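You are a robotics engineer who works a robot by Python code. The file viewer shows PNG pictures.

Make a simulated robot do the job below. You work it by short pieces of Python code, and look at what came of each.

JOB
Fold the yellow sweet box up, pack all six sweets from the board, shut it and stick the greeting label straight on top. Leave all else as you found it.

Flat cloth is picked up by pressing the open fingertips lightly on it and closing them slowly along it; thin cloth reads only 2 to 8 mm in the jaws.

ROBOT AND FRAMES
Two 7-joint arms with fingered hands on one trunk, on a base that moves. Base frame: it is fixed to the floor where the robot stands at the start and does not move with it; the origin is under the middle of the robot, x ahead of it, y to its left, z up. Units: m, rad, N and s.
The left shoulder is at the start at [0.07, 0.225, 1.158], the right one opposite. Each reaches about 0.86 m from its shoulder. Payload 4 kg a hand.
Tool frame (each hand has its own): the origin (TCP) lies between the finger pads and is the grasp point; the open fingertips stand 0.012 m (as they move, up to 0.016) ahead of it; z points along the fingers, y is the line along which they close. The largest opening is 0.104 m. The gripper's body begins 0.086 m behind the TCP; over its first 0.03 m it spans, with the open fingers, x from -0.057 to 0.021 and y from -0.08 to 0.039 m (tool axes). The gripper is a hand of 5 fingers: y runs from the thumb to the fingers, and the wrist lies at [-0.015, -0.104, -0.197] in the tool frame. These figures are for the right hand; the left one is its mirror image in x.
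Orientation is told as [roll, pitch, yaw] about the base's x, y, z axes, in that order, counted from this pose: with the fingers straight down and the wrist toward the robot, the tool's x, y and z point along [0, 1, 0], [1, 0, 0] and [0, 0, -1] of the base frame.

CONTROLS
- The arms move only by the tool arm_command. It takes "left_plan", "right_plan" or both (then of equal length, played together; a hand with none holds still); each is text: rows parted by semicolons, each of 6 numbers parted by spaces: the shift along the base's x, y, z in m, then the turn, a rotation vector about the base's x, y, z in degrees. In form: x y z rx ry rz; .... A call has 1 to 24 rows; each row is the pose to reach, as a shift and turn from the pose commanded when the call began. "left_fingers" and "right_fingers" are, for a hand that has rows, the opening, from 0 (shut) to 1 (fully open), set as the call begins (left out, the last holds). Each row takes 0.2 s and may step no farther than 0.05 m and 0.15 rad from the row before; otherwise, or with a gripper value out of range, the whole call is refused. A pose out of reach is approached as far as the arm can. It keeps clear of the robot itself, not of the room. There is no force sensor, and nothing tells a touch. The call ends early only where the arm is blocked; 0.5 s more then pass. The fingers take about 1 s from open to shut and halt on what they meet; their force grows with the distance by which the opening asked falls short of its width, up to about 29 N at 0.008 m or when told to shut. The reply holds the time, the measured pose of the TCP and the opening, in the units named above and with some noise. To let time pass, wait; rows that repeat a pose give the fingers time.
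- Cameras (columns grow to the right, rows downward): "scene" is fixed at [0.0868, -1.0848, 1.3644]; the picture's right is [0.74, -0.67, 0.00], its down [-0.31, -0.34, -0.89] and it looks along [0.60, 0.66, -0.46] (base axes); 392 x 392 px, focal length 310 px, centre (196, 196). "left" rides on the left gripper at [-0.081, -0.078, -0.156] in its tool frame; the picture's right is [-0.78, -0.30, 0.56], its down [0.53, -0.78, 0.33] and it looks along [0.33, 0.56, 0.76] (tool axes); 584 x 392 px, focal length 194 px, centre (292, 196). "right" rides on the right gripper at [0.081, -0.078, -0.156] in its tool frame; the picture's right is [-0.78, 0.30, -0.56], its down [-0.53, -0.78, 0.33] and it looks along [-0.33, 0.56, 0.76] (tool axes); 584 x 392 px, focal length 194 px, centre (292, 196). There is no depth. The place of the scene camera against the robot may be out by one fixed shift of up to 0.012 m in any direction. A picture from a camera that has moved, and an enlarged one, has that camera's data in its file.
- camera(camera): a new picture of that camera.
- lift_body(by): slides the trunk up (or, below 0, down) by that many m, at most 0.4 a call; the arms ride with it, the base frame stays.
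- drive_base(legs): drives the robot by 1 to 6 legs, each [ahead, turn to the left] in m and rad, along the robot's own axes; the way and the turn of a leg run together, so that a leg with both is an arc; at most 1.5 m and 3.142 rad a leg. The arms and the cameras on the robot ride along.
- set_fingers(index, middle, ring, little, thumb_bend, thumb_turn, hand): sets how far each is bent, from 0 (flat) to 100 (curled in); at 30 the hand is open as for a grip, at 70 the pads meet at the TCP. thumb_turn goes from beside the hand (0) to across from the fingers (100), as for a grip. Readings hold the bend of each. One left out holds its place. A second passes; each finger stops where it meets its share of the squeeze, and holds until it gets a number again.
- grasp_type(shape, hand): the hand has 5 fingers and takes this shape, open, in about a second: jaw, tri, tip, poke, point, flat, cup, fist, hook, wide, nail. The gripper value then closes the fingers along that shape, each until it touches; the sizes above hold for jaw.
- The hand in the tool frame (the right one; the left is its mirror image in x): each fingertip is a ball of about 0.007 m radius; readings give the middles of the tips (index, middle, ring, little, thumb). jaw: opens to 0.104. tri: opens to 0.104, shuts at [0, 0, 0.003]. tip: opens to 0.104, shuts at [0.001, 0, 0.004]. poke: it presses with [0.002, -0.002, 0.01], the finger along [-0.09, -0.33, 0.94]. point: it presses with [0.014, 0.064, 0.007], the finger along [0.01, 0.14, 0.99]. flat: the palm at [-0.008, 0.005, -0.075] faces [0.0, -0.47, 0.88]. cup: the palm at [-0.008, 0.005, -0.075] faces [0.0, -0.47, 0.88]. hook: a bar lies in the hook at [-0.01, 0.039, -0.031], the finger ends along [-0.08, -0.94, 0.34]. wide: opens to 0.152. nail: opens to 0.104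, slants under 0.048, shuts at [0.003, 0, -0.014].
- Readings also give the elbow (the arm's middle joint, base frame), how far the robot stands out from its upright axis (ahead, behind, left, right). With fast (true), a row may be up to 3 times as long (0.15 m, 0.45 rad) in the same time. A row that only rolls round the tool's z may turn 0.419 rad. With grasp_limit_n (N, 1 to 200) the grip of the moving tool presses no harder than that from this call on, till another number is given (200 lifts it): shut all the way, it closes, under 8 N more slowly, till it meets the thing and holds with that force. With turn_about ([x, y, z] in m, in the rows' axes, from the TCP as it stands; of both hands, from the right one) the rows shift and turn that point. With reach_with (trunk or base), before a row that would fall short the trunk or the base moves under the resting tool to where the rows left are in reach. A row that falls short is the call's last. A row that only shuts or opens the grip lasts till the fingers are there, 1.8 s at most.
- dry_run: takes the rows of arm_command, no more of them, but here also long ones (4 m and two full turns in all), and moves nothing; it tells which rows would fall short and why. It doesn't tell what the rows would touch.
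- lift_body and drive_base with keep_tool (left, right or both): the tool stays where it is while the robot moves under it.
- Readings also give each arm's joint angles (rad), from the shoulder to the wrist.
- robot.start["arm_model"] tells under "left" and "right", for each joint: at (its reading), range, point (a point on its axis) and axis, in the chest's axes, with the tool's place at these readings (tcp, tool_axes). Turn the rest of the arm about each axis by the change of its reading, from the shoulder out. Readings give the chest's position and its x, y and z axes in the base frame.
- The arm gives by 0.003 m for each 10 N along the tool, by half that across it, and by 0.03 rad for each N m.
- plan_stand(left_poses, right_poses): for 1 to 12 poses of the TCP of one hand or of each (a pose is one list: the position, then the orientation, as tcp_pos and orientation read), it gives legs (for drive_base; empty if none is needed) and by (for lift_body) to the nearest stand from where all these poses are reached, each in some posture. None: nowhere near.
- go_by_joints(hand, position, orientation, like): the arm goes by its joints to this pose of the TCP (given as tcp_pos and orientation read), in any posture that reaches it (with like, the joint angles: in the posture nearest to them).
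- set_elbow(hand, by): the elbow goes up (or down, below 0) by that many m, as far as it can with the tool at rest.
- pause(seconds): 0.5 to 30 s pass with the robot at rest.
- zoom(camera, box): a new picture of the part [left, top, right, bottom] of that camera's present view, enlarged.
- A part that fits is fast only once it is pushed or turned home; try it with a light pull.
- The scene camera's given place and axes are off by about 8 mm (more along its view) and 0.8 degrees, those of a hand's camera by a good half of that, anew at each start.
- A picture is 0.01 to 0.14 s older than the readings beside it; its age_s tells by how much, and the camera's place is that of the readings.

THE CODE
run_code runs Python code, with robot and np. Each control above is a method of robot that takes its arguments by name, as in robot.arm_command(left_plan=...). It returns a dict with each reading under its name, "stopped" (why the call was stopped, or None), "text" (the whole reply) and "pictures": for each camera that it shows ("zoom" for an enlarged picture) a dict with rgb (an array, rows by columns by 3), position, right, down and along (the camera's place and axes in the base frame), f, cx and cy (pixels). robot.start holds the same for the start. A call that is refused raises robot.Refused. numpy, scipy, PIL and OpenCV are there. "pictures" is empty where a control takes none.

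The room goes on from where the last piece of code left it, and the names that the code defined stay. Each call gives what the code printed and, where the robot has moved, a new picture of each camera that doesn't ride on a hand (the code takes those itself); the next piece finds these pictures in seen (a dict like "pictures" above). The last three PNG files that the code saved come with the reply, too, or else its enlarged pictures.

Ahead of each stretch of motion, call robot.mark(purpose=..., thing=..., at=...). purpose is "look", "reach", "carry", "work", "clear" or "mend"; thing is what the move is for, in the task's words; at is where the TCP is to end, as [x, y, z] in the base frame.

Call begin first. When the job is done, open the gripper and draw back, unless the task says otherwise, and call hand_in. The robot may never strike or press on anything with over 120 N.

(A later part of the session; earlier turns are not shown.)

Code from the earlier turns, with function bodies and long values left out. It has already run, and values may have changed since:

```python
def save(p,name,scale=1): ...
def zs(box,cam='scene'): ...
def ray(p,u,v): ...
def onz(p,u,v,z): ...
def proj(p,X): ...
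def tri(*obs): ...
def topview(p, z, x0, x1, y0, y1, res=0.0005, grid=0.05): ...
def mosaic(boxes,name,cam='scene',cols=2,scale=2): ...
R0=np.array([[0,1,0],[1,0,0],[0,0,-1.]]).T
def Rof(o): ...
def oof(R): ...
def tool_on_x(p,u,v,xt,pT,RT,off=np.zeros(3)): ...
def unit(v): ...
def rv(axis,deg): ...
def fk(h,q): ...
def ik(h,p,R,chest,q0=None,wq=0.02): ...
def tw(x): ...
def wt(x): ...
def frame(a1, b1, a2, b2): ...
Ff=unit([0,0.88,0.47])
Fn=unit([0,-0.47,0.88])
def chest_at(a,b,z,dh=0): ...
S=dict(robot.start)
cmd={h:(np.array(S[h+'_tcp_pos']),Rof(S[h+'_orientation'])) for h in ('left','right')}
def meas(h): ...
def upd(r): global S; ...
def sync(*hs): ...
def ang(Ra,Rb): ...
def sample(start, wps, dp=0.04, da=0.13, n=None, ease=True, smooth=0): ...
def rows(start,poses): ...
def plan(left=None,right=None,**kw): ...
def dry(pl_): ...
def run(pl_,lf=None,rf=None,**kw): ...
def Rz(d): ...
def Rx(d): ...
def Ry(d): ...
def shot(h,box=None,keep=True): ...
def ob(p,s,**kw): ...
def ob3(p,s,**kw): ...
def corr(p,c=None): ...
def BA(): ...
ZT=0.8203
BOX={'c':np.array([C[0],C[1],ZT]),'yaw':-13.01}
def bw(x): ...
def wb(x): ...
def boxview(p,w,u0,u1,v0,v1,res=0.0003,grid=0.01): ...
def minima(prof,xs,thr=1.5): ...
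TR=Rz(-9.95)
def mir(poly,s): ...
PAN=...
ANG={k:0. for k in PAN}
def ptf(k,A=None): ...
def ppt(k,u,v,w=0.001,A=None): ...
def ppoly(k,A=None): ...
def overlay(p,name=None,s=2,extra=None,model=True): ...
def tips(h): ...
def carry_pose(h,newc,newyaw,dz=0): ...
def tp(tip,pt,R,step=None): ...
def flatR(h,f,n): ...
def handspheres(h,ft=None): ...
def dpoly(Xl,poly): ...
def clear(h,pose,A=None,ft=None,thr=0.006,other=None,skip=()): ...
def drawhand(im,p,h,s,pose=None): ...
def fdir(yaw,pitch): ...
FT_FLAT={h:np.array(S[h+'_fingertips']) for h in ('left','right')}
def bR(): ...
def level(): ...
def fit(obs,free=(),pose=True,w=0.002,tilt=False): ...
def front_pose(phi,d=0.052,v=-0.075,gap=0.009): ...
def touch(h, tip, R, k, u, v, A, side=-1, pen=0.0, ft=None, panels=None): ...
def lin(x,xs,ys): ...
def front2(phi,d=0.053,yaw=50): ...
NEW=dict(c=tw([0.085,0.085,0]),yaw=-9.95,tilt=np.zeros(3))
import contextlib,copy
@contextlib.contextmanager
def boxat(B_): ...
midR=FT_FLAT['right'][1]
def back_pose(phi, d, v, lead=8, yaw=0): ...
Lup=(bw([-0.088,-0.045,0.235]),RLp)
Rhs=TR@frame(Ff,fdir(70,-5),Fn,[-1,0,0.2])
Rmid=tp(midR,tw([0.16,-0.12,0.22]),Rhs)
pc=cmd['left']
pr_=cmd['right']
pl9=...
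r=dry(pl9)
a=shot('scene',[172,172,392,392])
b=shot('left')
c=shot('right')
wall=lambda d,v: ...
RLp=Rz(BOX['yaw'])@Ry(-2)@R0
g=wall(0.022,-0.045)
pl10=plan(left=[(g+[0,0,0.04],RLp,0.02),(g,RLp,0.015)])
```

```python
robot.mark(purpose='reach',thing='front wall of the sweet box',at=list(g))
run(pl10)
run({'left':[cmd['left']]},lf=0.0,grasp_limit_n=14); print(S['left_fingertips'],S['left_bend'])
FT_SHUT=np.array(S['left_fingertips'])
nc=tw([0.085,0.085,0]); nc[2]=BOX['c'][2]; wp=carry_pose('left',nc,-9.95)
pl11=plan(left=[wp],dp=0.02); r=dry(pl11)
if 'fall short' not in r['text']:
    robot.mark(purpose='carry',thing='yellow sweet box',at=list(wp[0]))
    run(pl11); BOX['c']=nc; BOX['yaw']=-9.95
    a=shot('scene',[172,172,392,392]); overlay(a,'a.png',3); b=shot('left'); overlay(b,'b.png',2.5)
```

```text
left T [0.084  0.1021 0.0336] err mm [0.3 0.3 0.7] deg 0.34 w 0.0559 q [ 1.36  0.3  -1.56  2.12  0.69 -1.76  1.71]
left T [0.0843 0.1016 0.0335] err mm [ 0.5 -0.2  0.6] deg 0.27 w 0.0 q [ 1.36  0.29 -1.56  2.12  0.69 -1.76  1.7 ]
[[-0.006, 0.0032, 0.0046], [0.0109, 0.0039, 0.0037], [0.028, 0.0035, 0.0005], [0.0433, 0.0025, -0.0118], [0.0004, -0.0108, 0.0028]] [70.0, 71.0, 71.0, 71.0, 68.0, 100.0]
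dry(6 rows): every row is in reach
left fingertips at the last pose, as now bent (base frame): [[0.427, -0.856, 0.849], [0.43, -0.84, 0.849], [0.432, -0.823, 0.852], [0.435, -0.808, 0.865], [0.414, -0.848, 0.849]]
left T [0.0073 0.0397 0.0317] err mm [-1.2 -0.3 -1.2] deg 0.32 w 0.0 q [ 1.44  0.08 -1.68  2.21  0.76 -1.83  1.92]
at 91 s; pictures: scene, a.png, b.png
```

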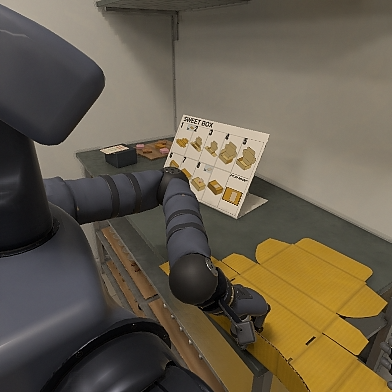

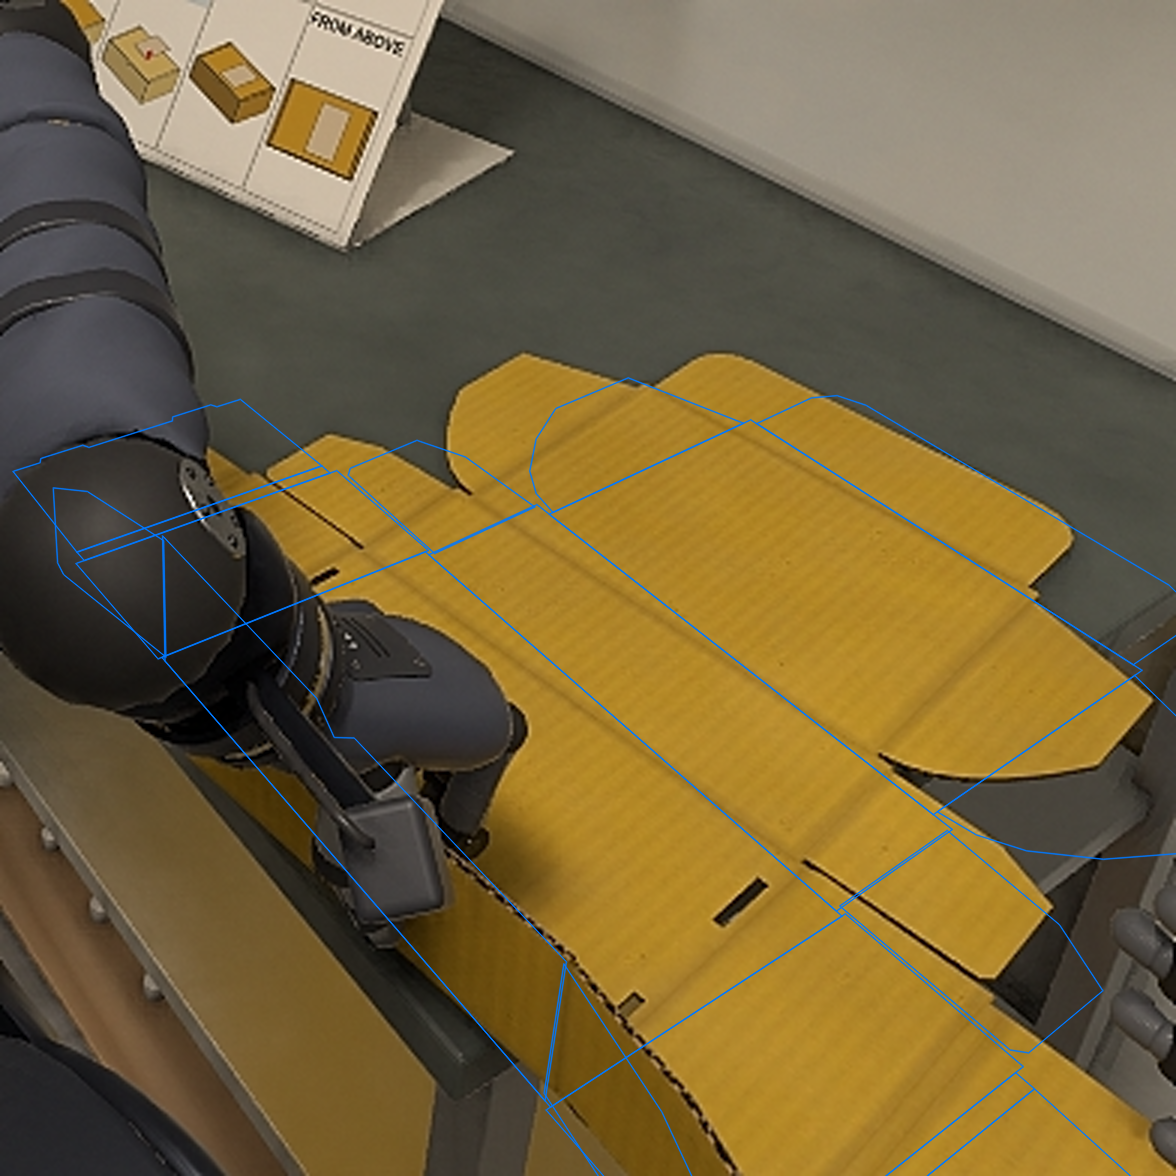

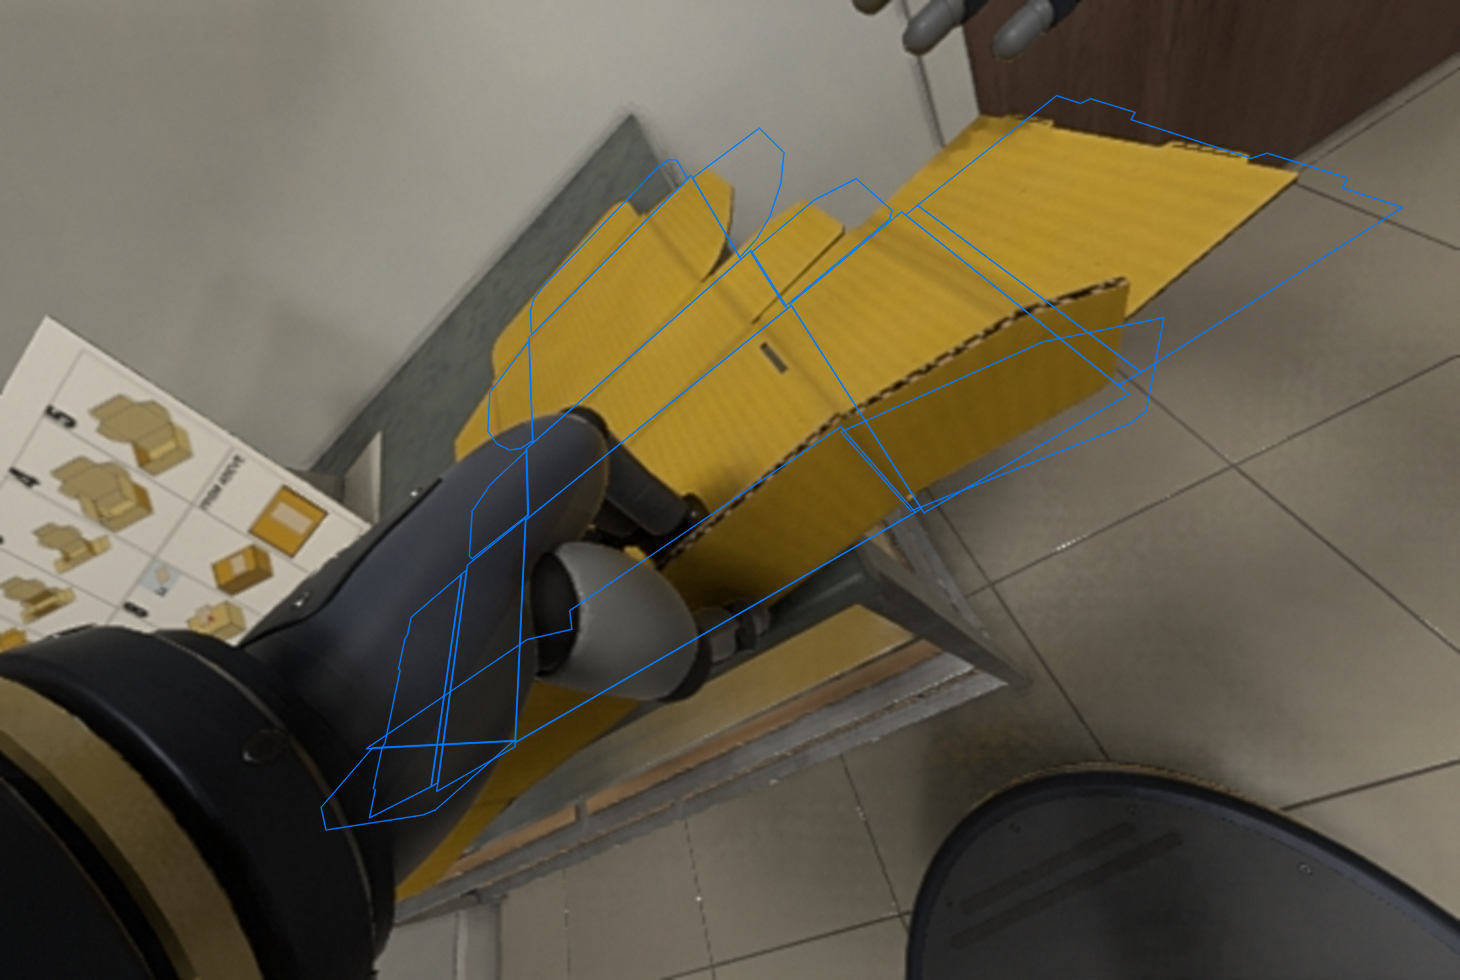

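```python
fit([(a,3,dict(frontR=(568,950),slotRb=(741,902),cutBR=(804,861),cutBL=(363,547),cutLidR=(879,754),cutLidL=(471,493),flapR=(1153,700),flapL=(526,353),lidRf=(1038,598),earBR=(1052,910),earBL=(328,434))),
 (b,2.5,dict(inRb=(982,116),inRf=(1300,174),earBR=(807,201),flapR=(711,168),slotRb=(773,358),frontR=(838,418),earFR=(1126,280),cutFR=(911,497)))],free=['front','earFR','back','outR'],tilt=True)
print(wb(tips('left')), S['left_elbow'],wt(S['left_elbow']))
```

```text
box in table [0.0744 0.0944 0.007 ] yaw rel 7.74 tilt [0.  4.4 0. ] {'front': 79.1, 'earFR': -9.2, 'back': 4.1, 'outR': -0.2} res mm [('frontR', 2.1), ('slotRb', 0.4), ('cutBR', 0.5), ('cutBL', 0.7), ('cutLidR', 1.8), ('cutLidL', 1.0), ('flapR', 1.8), ('flapL', 1.0), ('lidRf', 0.6), ('earBR', 0.7), ('earBL', 2.1), ('inRb', 0.4), ('inRf', 0.5), ('earBR', 1.1), ('flapR', 2.9), ('slotRb', 0.3), ('frontR', 0.4), ('earFR', 0.6), ('cutFR', 1.5)]
[[-0.0729 -0.0529  0.0153]
 [-0.0721 -0.034   0.015 ]
 [-0.072  -0.0189  0.0196]
 [-0.0695 -0.0026  0.0319]
 [-0.085  -0.0453  0.0149]] [0.4752, -0.5487, 1.0501] [0.0053 0.3459 0.2298]
at 91 s; pictures: none, as the robot has not moved
```

```python
p,R=cmd['left']; wp=(p+TR@[0.002,0.0,-0.004],Rz(-8.5)@R)
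pl12=plan(left=[wp],da=0.05); r=dry(pl12)
robot.mark(purpose='carry',thing='yellow sweet box',at=list(wp[0]))
run(pl12,lf=0.0,grasp_limit_n=28)
BOX.update(c=tw([0.085,0.085,0.004]),yaw=-9.95,tilt=np.array([0,3,0.]))
a=shot('scene',[172,172,392,392]); overlay(a,'a.png',3); b=shot('left'); overlay(b,'b.png',2.5)
FT_OPEN=np.array(robot.start['left_fingertips']); FT_55=np.array([[-0.0064, 0.0354, 0.0042], [0.0112, 0.036, 0.0038], [0.0276, 0.0364, -0.0002], [0.0422, 0.0379, -0.012], [-0.0002, -0.0365, 0.0031]])
FT_0=np.array([[-0.006,0.007,0.004],[0.011,0.007,0.004],[0.027,0.008,0],[0.042,0.01,-0.012],[0,-0.008,0.003]])
def jawft(h,o):
    f=FT_0+(FT_55-FT_0)*o/0.55 if o<=0.55 else FT_55+(FT_OPEN-FT_55)*(o-0.55)/0.45
    f=f.copy()
    if h=='right': f[:,0]*=-1
    return f
def chest(): return (np.array(S['chest position']),np.array(S['chest axes']).T)
def armclear(h,pose,A,q0=None,ch=None):
    q,e,ea,pts=ik(h,*pose,ch or chest(),q0 if q0 is not None else S[h+'_joint angles'])
    X=np.array([pts[3]+(pts[5]-pts[3])*t for t in np.linspace(0,1,10)]); r=np.linspace(0.052,0.038,10); Xb=wb(X); best=(1,'')
    for k in PAN:
        R,t=ptf(k,A); d=(dpoly((Xb-t)@R,PAN[k][3])-r).min()
        if d<best[0]: best=(round(d,3),k)
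    return np.round(q,2),round(e,3),np.round(wt(pts[3]),2),best
with boxat(NEW):
  for yw,pit,o in [(-25,0,0.42),(-35,0,0.45),(-35,-8,0.45),(-45,0,0.55)]:
    ft=jawft('left',o); R=bR()@Rz(yw)@Ry(pit)@R0; p=bw([-0.0865,-0.03,0.0])-R@ft[4]; p[2]=ZT+0.009-(ft[:3]@R.T)[:,2].min()
    print(yw,pit,o,wb(p+ft@R.T)[[0,1,4]].round(3).tolist())
    for phi in (125,135):
        A_=dict(ANG,back=phi,front=83); print('   ',phi,clear('left',(p,R),A_,ft=ft,skip=('base',),thr=0.012),armclear('left',(p,R),A_))
```

```text
dry(4 rows): every row is in reach
left fingertips at the last pose, as now bent (base frame): [[0.428, -0.858, 0.845], [0.432, -0.841, 0.845], [0.435, -0.825, 0.849], [0.442, -0.81, 0.861], [0.417, -0.848, 0.846]]
left T [0.0102 0.04   0.0276] err mm [-0.2 -0.  -1.3] deg 0.6 w 0.0 q [ 1.46  0.13 -1.7   2.23  0.74 -1.7   1.8 ]
-25 0 0.42 [[-0.036, -0.06, 0.009], [-0.028, -0.045, 0.009], [-0.086, -0.03, 0.01]]
    125 thumb1-front -2, ind-TABLE 2 (array([ 1.48,  0.26, -1.74,  2.2 ,  0.73, -1.37,  1.49]), np.float64(0.0), array([-0.01,  0.4 ,  0.25]), (np.float64(0.005), 'tuck'))
    135 thumb1-front -2, cuff-lid -11, cuff-tuck -25, ind-TABLE 2 (array([ 1.48,  0.26, -1.74,  2.2 ,  0.73, -1.37,  1.49]), np.float64(0.0), array([-0.01,  0.4 ,  0.25]), (np.float64(-0.024), 'tuck'))
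-35 0 0.45 [[-0.04, -0.07, 0.009], [-0.029, -0.056, 0.009], [-0.086, -0.03, 0.01]]
    125 thumb1-front -3, ind-TABLE 2 (array([ 1.5 ,  0.29, -1.75,  2.19,  0.76, -1.23,  1.32]), np.float64(0.0), array([-0.01,  0.41,  0.25]), (np.float64(0.002), 'tuck'))
    135 thumb1-front -3, cuff-lid -17, cuff-tuck -32, ind-TABLE 2 (array([ 1.5 ,  0.29, -1.75,  2.19,  0.76, -1.23,  1.32]), np.float64(0.0), array([-0.01,  0.41,  0.25]), (np.float64(-0.027), 'tuck'))
-35 -8 0.45 [[-0.04, -0.07, 0.009], [-0.03, -0.056, 0.009], [-0.086, -0.03, 0.002]]
    125 thumb1-front 1, thumb-TABLE -5 (array([ 1.49,  0.32, -1.84,  2.26,  0.52, -1.2 ,  1.45]), np.float64(0.0), array([-0.01,  0.42,  0.25]), (np.float64(0.026), 'tuck'))
    135 thumb1-front 1, palm-lid 0, cuff-tuck -5, thumb-TABLE -5 (array([ 1.49,  0.32, -1.84,  2.26,  0.52, -1.2 ,  1.45]), np.float64(0.0), array([-0.01,  0.42,  0.25]), (np.float64(-0.016), 'tuck'))
-45 0 0.55 [[-0.04, -0.085, 0.009], [-0.027, -0.073, 0.009], [-0.086, -0.03, 0.01]]
    125 thumb1-front -5, palm-lid 11, cuff-tuck 2, ind-TABLE 2 (array([ 1.51,  0.31, -1.76,  2.16,  0.83, -1.09,  1.13]), np.float64(0.0), array([-0.01,  0.42,  0.26]), (np.float64(-0.008), 'tuck'))
    135 thumb1-front -5, cuff-lid -25, cuff-tuck -40, ind-TABLE 2 (array([ 1.51,  0.31, -1.76,  2.16,  0.83, -1.09,  1.13]), np.float64(0.0), array([-0.01,  0.42,  0.26]), (np.float64(-0.031), 'tuck'))
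at 92 s; pictures: scene, a.png, b.png
```

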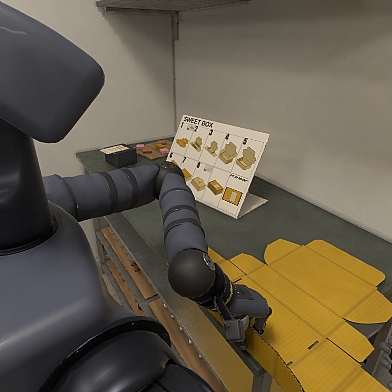

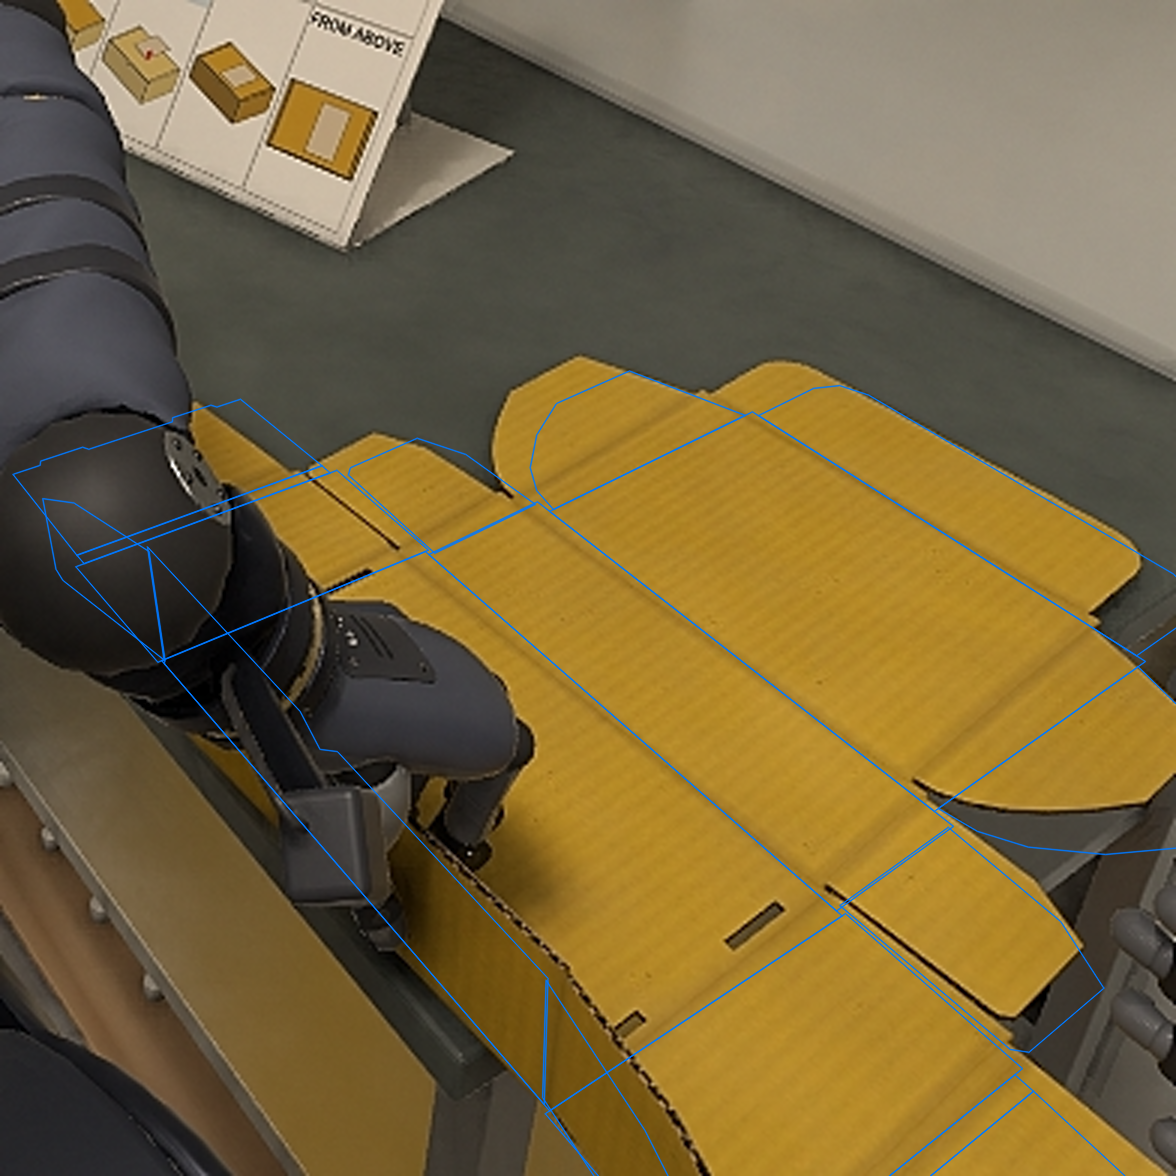

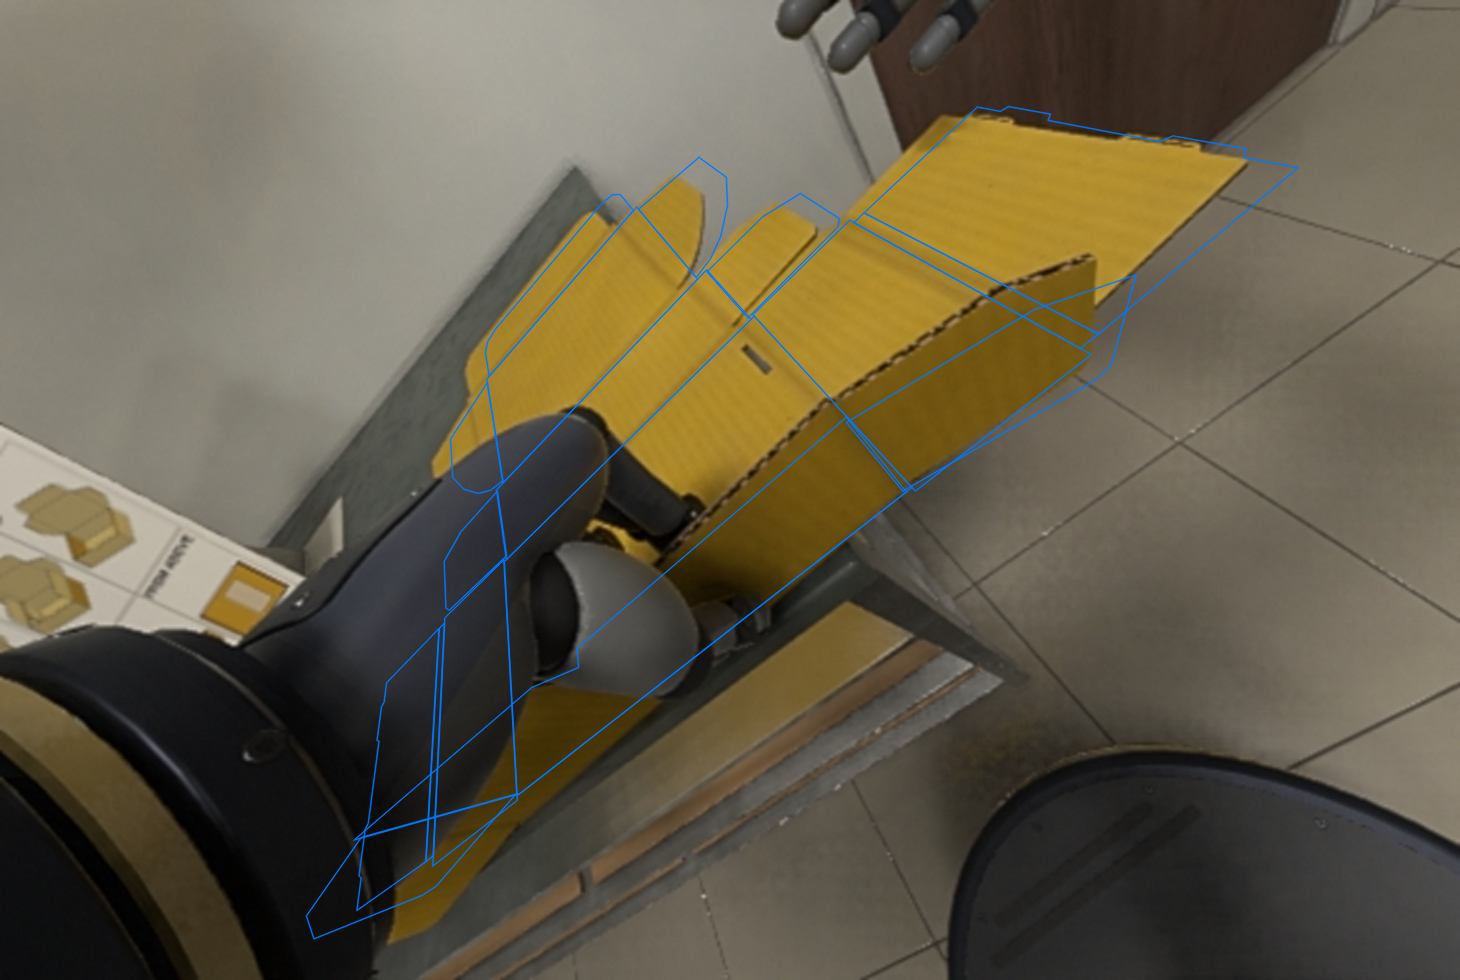

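```python
fit([(a,3,dict(frontR=(569,966),slotRb=(754,926),cutBR=(826,886),cutBL=(398,547),cutLidR=(914,780),cutLidL=(511,496),flapL=(580,356),lidRf=(1100,622),earBR=(1082,945),earBL=(377,433))),
 (b,2.5,dict(inRb=(942,115),inRf=(1249,159),earBR=(782,206),flapR=(673,176),slotRb=(757,360),frontR=(832,398),earFR=(1093,256)))],free=['front','earFR','back','outR'],tilt=True)
# pressed level: the back crease stays where it is
level(); ANG.update(front=83,back=4)
o=0.47; ftH=jawft('left',o); RH=bR()@Rz(-27)@Ry(-2)@R0
pH=bw([-0.0875,-0.028,0.0])-RH@ftH[4]; pH[2]=ZT+0.009-(ftH[:3]@RH.T)[:,2].min()
print(wb(pH+ftH@RH.T).round(3), wt(pH+ftH[0]@RH.T), clear('left',(pH,RH),ft=ftH,skip=('base',)))
def back_pose(phi,d,v,lead=8,yaw=5,roll=9):
    c,s=np.cos(np.radians(phi)),np.sin(np.radians(phi)); c2,s2=np.cos(np.radians(phi-roll)),np.sin(np.radians(phi-roll))
    rad=np.array([c,0,s]); nin=np.array([-s,0,c])
    f=unit(np.array([0,1,0])+rad*np.tan(np.radians(yaw))+nin*np.tan(np.radians(lead)))
    R=bR()@frame(Ff,f,Fn,[-s2,0,c2])
    return touch('right',midR,R,'back',0.076+d,v,dict(ANG,back=phi),ft=FT_FLAT['right'],panels=['back','lid','earBR','flapR'])
SB=[(4,0.088,-0.113,0),(12,0.088,-0.111,0),(20,0.086,-0.10,0),(30,0.082,-0.088,3),(42,0.075,-0.078,6),(58,0.068,-0.072,9),(75,0.064,-0.07,9),(95,0.064,-0.07,9),(115,0.064,-0.07,9),(138,0.064,-0.07,9)]
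q=[0.8,0.4,-0.5,0.8,2.2,-1.8,1.0]
for phi,d,v,ro in SB:
    A_=dict(ANG,back=phi); ps=back_pose(phi,d,v,roll=ro); q,e,ea,pts=ik('right',*ps,chest(),q)
    print(phi,clear('right',ps,A_,ft=FT_FLAT['right'],thr=0.008),np.round(q,2),round(e,3))
b0=back_pose(4,0.088,-0.113,roll=0); b0=(b0[0]+[0,0,-0.012],b0[1])
pre=(b0[0]+bR()@[0.02,-0.10,-0.012],b0[1])
pre0=tp(midR,tw([0.26,-0.15,0.07]),TR@frame(Ff,fdir(78,3),Fn,[-0.7,0,0.7]))
pc=cmd['left']
pl13=plan(left=[((pc[0]+pH)/2+[0,0,0.006],Rz(-9)@pc[1],0.01),(pH+[0,0,0.005],RH,0.01),(pH+[0,0,-0.006],RH,0.004)],right=[pre0,pre,b0+(0.025,)])
print([clear('right',r_,thr=0.01,ft=FT_FLAT['right']) for r_ in pl13['right']]); dry(pl13)
```

```text
box in table [0.0808 0.0898 0.0027] yaw rel 3.74 tilt [0.1 2.3 0. ] {'front': 83.9, 'earFR': -9.4, 'back': 4.0, 'outR': 0.4} res mm [('frontR', 0.7), ('slotRb', 0.7), ('cutBR', 0.9), ('cutBL', 0.9), ('cutLidR', 1.4), ('cutLidL', 0.7), ('flapL', 0.5), ('lidRf', 1.6), ('earBR', 1.2), ('earBL', 0.1), ('inRb', 0.1), ('inRf', 0.1), ('earBR', 3.2), ('flapR', 1.4), ('slotRb', 0.6), ('frontR', 0.4), ('earFR', 0.2)]
[[-0.034 -0.062  0.009]
 [-0.025 -0.047  0.009]
 [-0.017 -0.033  0.013]
 [-0.01  -0.02   0.025]
 [-0.088 -0.028  0.008]] [0.0514 0.0253 0.009 ] thumb1-front -1, ind-TABLE 2
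4 ring-back 5, mid-lid 6, ring-earBR 5, ind-flapR 0, mid-TABLE 5 [ 0.81  0.34 -0.44  0.21  2.67 -1.99  1.09] 0.001
12 ring-back 5, mid-lid 5, ring-earBR 5, ind-flapR 0, mid-TABLE 5 [ 0.81  0.38 -0.65  0.28  2.84 -1.99  0.97] 0.004
20 ring-back 5, ind-lid 2, lit-earBR 5, ind-flapR 0, ring-TABLE 5 [ 0.81  0.39 -0.68  0.35  2.84 -1.99  0.85] 0.004
30 ring-back 3, ind-lid -0, lit-earBR 2, ind-flapR 1 [ 0.82  0.4  -0.71  0.43  2.84 -1.99  0.76] 0.003
42 lit-back -0, ind-lid 2, lit-earBR 1, ind-flapR 6 [ 0.82  0.43 -0.77  0.52  2.84 -1.99  0.62] 0.002
58 lit-back -0, ind-lid 5, lit-earBR 4 [ 0.84  0.48 -0.88  0.62  2.84 -1.99  0.4 ] 0.003
75 lit-back -0, ind-lid 5, lit-earBR 6 [ 0.91  0.55 -1.06  0.71  2.84 -1.99  0.08] 0.0
95 lit-back -0, ind-lid 5, lit-earBR 6 [ 0.91  0.64 -1.03  0.91  2.68 -1.91 -0.19] 0.0
115 lit-back -0, ind-lid 5, lit-earBR 6 [ 0.88  0.74 -0.99  1.13  2.53 -1.79 -0.44] 0.0
138 lit-back -0, ind-lid 5, lit-earBR 6 [ 0.81  0.86 -0.93  1.37  2.37 -1.6  -0.71] 0.0
['', '', '', '', '', '', '', '', '', '', '', '', '', '', '', 'mid-TABLE 5']
dry(16 rows): right hand would fall short: row 7, 8, 9, 10, 11, 12, 13, 14, 15, 16 (row 7: joint 5, 6 at its end (1 is at the shoulder); short by 0.021 m and 0.122 rad; the last pose is in reach with the trunk moved by -0.1 m; with reach_with the robot looks for a place from which the rows are in reach)
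left fingertips at the last pose, as now bent (base frame): [[0.441, -0.856, 0.822], [0.447, -0.843, 0.822], [0.455, -0.826, 0.827], [0.467, -0.814, 0.838], [0.433, -0.846, 0.823]]
right fingertips at the last pose, as now bent (base frame): [[0.676, -0.961, 0.807], [0.658, -0.944, 0.803], [0.634, -0.949, 0.8], [0.607, -0.97, 0.795], [0.696, -1.008, 0.797]]
at 92 s; pictures: scene
```

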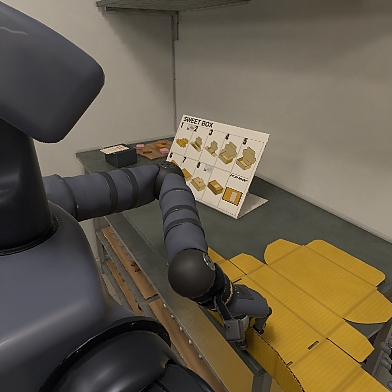

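```python
def mkSB(y0):
    return [(4,0.104,-0.114,y0,0),(12,0.104,-0.112,y0,0),(20,0.10,-0.10,y0,0),(30,0.094,-0.09,y0-2,2),(42,0.085,-0.08,y0-5,3),(58,0.075,-0.074,y0-8,4),(75,0.068,-0.07,y0-11,4),(95,0.065,-0.07,7,4),(115,0.064,-0.07,5,4),(138,0.064,-0.07,5,4)]
for y0 in (20,):
    SB=mkSB(y0); q=[0.8,0.4,-0.5,0.8,2.2,-1.8,1.0]
    for phi,d,v,yw,ro in SB:
        A_=dict(ANG,back=phi); ps=back_pose(phi,d,v,yaw=yw,roll=ro); q,e,ea,pts=ik('right',*ps,chest(),q)
        print(phi,clear('right',ps,A_,ft=FT_FLAT['right'],thr=0.012),np.round(q,2),round(e,3),armclear('right',ps,A_,q)[3])
b0=back_pose(4,0.104,-0.114,yaw=20,roll=0); b0=(b0[0]+[0,0,-0.010],b0[1])
pre=(b0[0]+bR()@[0.0,-0.075,-0.008],b0[1])
pre0=tp(midR,tw([0.245,-0.125,0.075]),TR@frame(Ff,fdir(72,5),Fn,[-0.55,0,0.83]))
pl13=plan(left=[((pc[0]+pH)/2+[0,0,0.006],Rz(-9)@pc[1],0.01),(pH+[0,0,0.005],RH,0.01),(pH+[0,0,-0.006],RH,0.004)],right=[pre0,pre,b0+(0.025,)])
print([clear('right',r_,thr=0.012,ft=FT_FLAT['right']) for r_ in pl13['right']]); dry(pl13)
```

```text
4 ring-back 8, mid-lid 6, lit-earBR 5, ind-flapR -0, mid-TABLE 5 [ 0.44  0.37 -0.14  0.82  2.6  -1.57  1.12] 0.0 (np.float64(0.032), 'inR')
12 ring-back 8, mid-lid 5, lit-earBR 5, ind-flapR -0, ring-TABLE 5 [ 0.5   0.35 -0.14  0.74  2.59 -1.67  1.  ] 0.0 (np.float64(0.021), 'inR')
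20 lit-back 5, mid-lid 4, lit-earBR 5, ind-flapR 0, ring-TABLE 6 [ 0.53  0.33 -0.14  0.72  2.57 -1.74  0.89] 0.0 (np.float64(0.01), 'inR')
30 lit-back 3, ind-lid 0, lit-earBR 3, ind-flapR -0, lit-TABLE 10 [ 0.59  0.31 -0.16  0.66  2.54 -1.86  0.79] 0.0 (np.float64(-0.002), 'inR')
42 lit-back 2, ind-lid -0, lit-earBR 6, ind-flapR 3, lit-TABLE 9 [ 0.66  0.31 -0.2   0.6   2.48 -1.99  0.64] 0.0 (np.float64(-0.008), 'inR')
58 lit-back 1, ind-lid 0, lit-earBR 7, ind-flapR 5, lit-TABLE 10 [ 0.79  0.47 -0.8   0.64  2.84 -1.99  0.27] 0.001 (np.float64(0.019), 'inR')
75 lit-back 1, ind-lid 0, lit-earBR 8, ind-flapR 7, lit-TABLE 10 [ 0.89  0.55 -1.04  0.72  2.84 -1.99 -0.04] 0.001 (np.float64(0.034), 'inR')
95 lit-base 11, lit-back 1, ind-lid -0, lit-earBR 7, ind-flapR 7 [ 0.9   0.64 -1.02  0.92  2.66 -1.91 -0.3 ] 0.0 (np.float64(0.057), 'inR')
115 lit-base 11, lit-back 1, ind-lid -0, lit-earBR 6, ind-flapR 7 [ 0.87  0.76 -0.98  1.16  2.5  -1.76 -0.52] 0.0 (np.float64(0.078), 'inR')
138 lit-base 10, lit-back 1, ind-lid -0, lit-earBR 6, ind-flapR 7 [ 0.8   0.87 -0.92  1.4   2.34 -1.57 -0.78] 0.0 (np.float64(0.088), 'inR')
['', '', '', '', '', '', '', '', '', '', '', '', '', 'ind-flapR 11', 'ind-flapR 10, mid-TABLE 5']
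dry(15 rows): every row is in reach
left fingertips at the last pose, as now bent (base frame): [[0.441, -0.856, 0.822], [0.447, -0.843, 0.822], [0.455, -0.826, 0.827], [0.467, -0.814, 0.838], [0.433, -0.846, 0.823]]
right fingertips at the last pose, as now bent (base frame): [[0.686, -0.968, 0.81], [0.673, -0.947, 0.806], [0.649, -0.945, 0.803], [0.618, -0.959, 0.797], [0.694, -1.019, 0.799]]
at 92 s; pictures: scene
```

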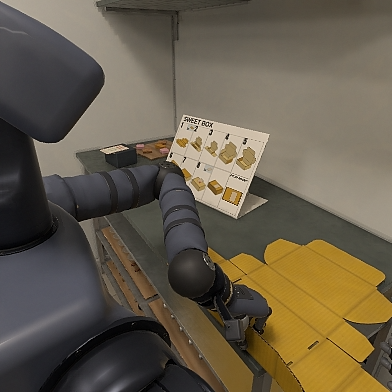

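```python
robot.mark(purpose='reach',thing='back wall of the sweet box',at=list(b0[0]))
run(pl13,lf=0.47,grasp_limit_n=200); print(wb(tips('left')),S['left_bend']); print(wb(tips('right')),S['right_elbow'],wt(S['left_elbow']))
a=shot('scene',[172,172,392,392]); overlay(a,'a.png',3,tips('right')); b=shot('left'); overlay(b,'b.png',2.5,tips('left'))
```

```text
left T [0.0249 0.0419 0.0131] err mm [-0.1 -1.6  7. ] deg 1.2 w 0.0486 q [ 1.46  0.26 -1.75  2.23  0.66 -1.41  1.55]
right T [ 0.248  -0.1031  0.0394] err mm [-1.4  0.8 -0.7] deg 0.27 w 0.0 q [ 0.44  0.31 -0.02  0.78  2.49 -1.62  1.13]
[[-0.0334 -0.0642  0.011 ]
 [-0.0256 -0.0491  0.0108]
 [-0.0178 -0.0337  0.0153]
 [-0.0101 -0.0209  0.026 ]
 [-0.0882 -0.0293  0.0083]] [52.0, 52.0, 51.0, 51.0, 51.0, 100.0]
[[ 0.1948 -0.1318 -0.0099]
 [ 0.1802 -0.1142 -0.0139]
 [ 0.1556 -0.1138 -0.0177]
 [ 0.1267 -0.1306 -0.022 ]
 [ 0.2088 -0.1823 -0.0216]] [0.2825, -1.1019, 0.8213] [-0.0056  0.4011  0.2405]
at 95 s; pictures: scene, a.png, b.png
```

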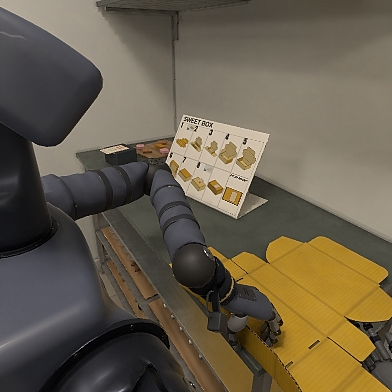

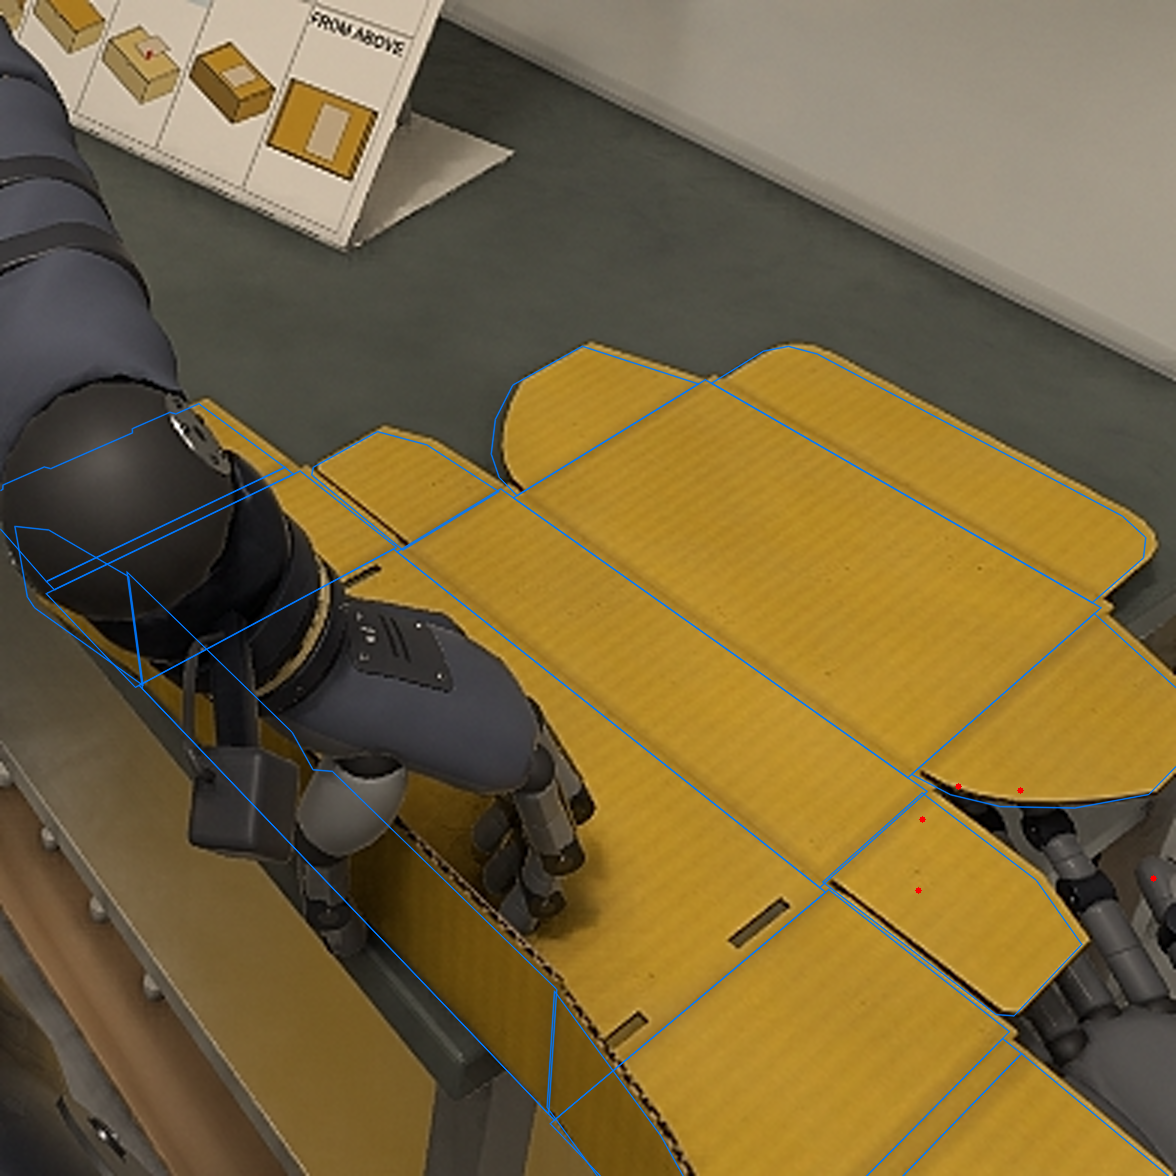

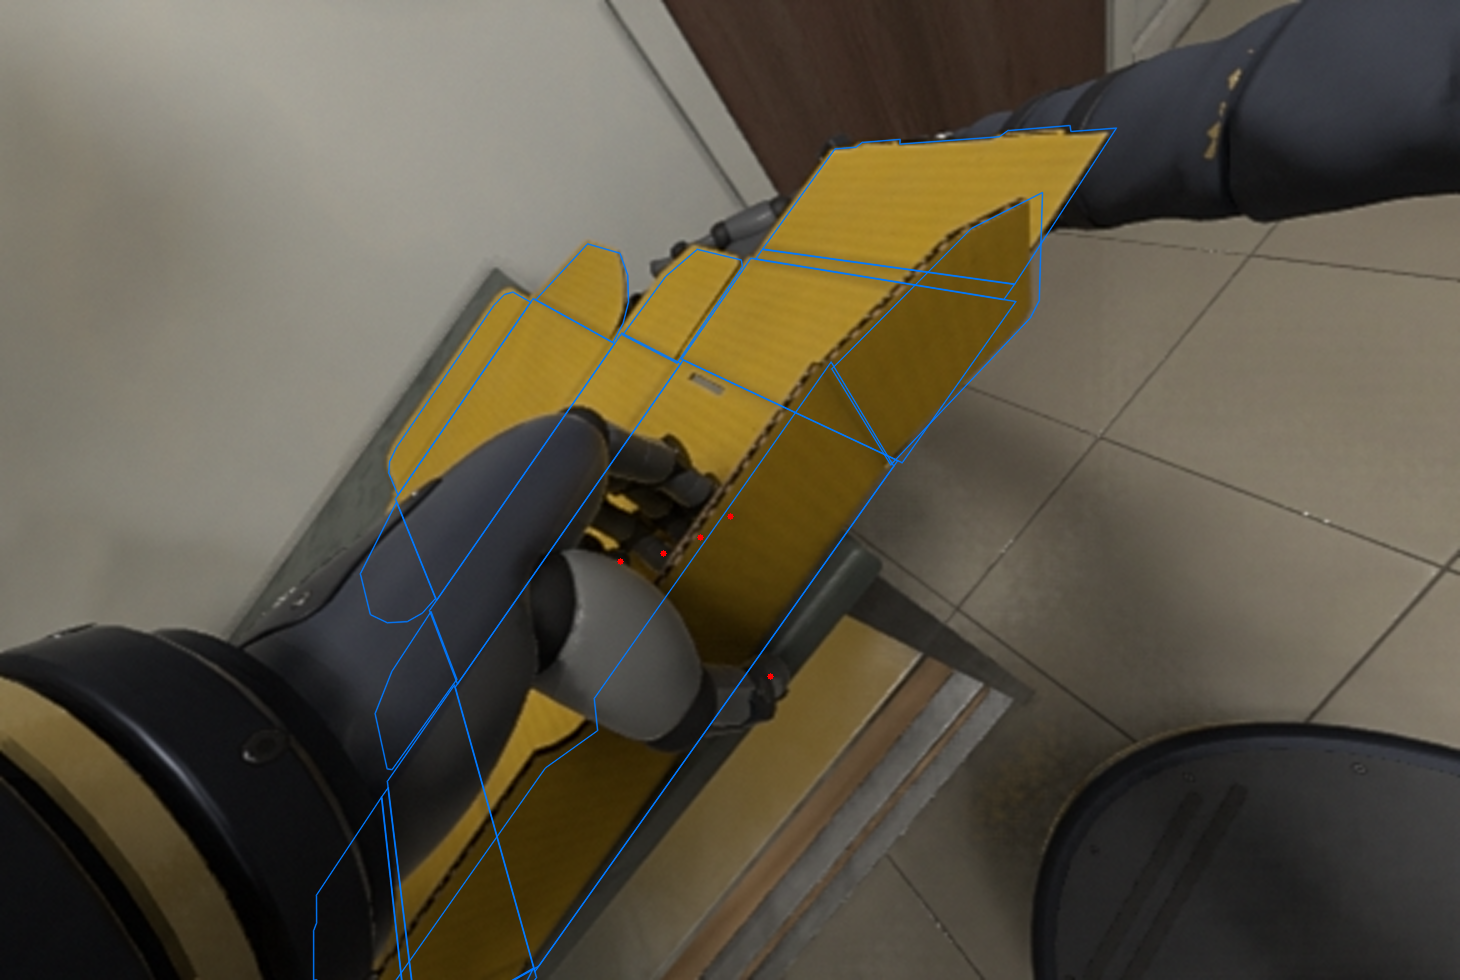

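```python
SB=[(5,0.104,-0.114,20,0),(12,0.104,-0.113,20,0),(21,0.102,-0.108,20,0),(31,0.098,-0.103,19,2),(43,0.09,-0.098,17,3),(58,0.079,-0.088,14,4),(75,0.07,-0.076,11,4),(95,0.065,-0.07,8,4)]
wps=[back_pose(phi,d,v,yaw=yw,roll=ro)+(0.012,) for phi,d,v,yw,ro in SB]
pl14=plan(right=wps,da=0.11); r=dry(pl14)
if 'fall short' not in r['text']:
    robot.mark(purpose='work',thing='back wall of the sweet box',at=list(wps[-1][0]))
    run(pl14); ANG['back']=92; print(wb(tips('left')),wb(meas('left')[0])-wb(cmd['left'][0])); print(wb(tips('right')))
    a=shot('scene',[172,140,392,392]); overlay(a,'a.png',3,tips('right')); b=shot('left'); overlay(b,'b.png',2.5,tips('right'))
```

```text
dry(16 rows): right hand would fall short: row 9, 10, 11, 12, 13, 14 (row 9: joint 5, 6 at its end (1 is at the shoulder); short by 0.005 m and 0.052 rad; another posture of the arm reaches the last pose; with reach_with the robot looks for a place from which the rows are in reach)
right fingertips at the last pose, as now bent (base frame): [[0.573, -0.907, 0.906], [0.577, -0.892, 0.887], [0.579, -0.898, 0.863], [0.58, -0.921, 0.838], [0.58, -0.954, 0.929]]
at 95 s; pictures: scene
```

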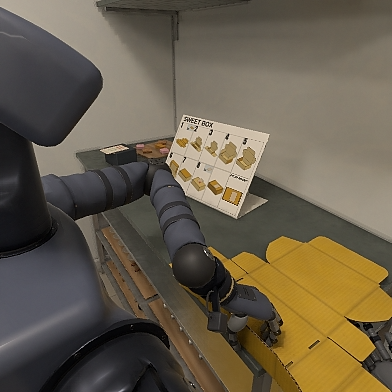

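```python
for ld in (3,0,-3):
    SB=[(5,0.104,-0.114,20,0,8),(12,0.104,-0.113,20,0,8),(21,0.102,-0.108,20,0,6),(31,0.098,-0.103,20,2,ld+2),(43,0.092,-0.098,19,2,ld),(58,0.083,-0.088,17,3,ld),(75,0.074,-0.076,14,3,ld),(95,0.066,-0.07,9,3,ld+1)]
    wps=[back_pose(phi,d,v,yaw=yw,roll=ro,lead=l_)+(0.012,) for phi,d,v,yw,ro,l_ in SB]
    pl14=plan(right=wps,da=0.11); r=dry(pl14)
    if 'fall short' not in r['text']: break
print([(s[0],clear('right',w_[:2],dict(ANG,back=s[0]),ft=FT_FLAT['right'],thr=0.004)) for s,w_ in zip(SB,wps)])
if 'fall short' not in r['text']:
    robot.mark(purpose='work',thing='back wall of the sweet box',at=list(wps[-1][0]))
    run(pl14); ANG['back']=92; print(wb(tips('left')),wb(meas('left')[0])-wb(cmd['left'][0])); print(wb(tips('right')))
    a=shot('scene',[160,160,392,392]); overlay(a,'a.png',3,tips('right')); b=shot('left'); overlay(b,'b.png',2.5,tips('right'))
```

```text
dry(17 rows): every row is in reach
right fingertips at the last pose, as now bent (base frame): [[0.573, -0.907, 0.907], [0.578, -0.892, 0.888], [0.58, -0.898, 0.864], [0.58, -0.92, 0.838], [0.576, -0.955, 0.929]]
[(5, 'ind-flapR 0'), (12, 'ind-flapR -0'), (21, 'ind-flapR 0'), (31, 'lit-back 4, ring-lid 4, lit-earBR 2, ind-flapR 0'), (43, 'lit-back 1, ind-lid 4, lit-earBR 1, ind-flapR -0'), (58, 'lit-back -0, ind-lid 0, lit-earBR 1, ind-flapR 0'), (75, 'lit-back -0, ind-lid 0, ind-flapR 4'), (95, 'lit-back 0, ind-lid -0')]
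right T [ 0.1151 -0.0698  0.0625] err mm [ 2.3 -1.8 -0.5] deg 1.78 w 0.0 q [ 0.64  0.48 -0.37  0.98  2.3  -1.99 -0.1 ]
[[-0.0327 -0.0636  0.0115]
 [-0.0233 -0.0494  0.0117]
 [-0.0179 -0.0331  0.0157]
 [-0.0103 -0.0204  0.0265]
 [-0.0881 -0.0283  0.0084]] [-0.0003 -0.0012  0.0074]
[[ 0.0861 -0.0883  0.0894]
 [ 0.0853 -0.0731  0.0676]
 [ 0.0868 -0.08    0.0457]
 [ 0.0903 -0.0989  0.0206]
 [ 0.0896 -0.137   0.1096]]
at 99 s; pictures: scene, a.png, b.png
```

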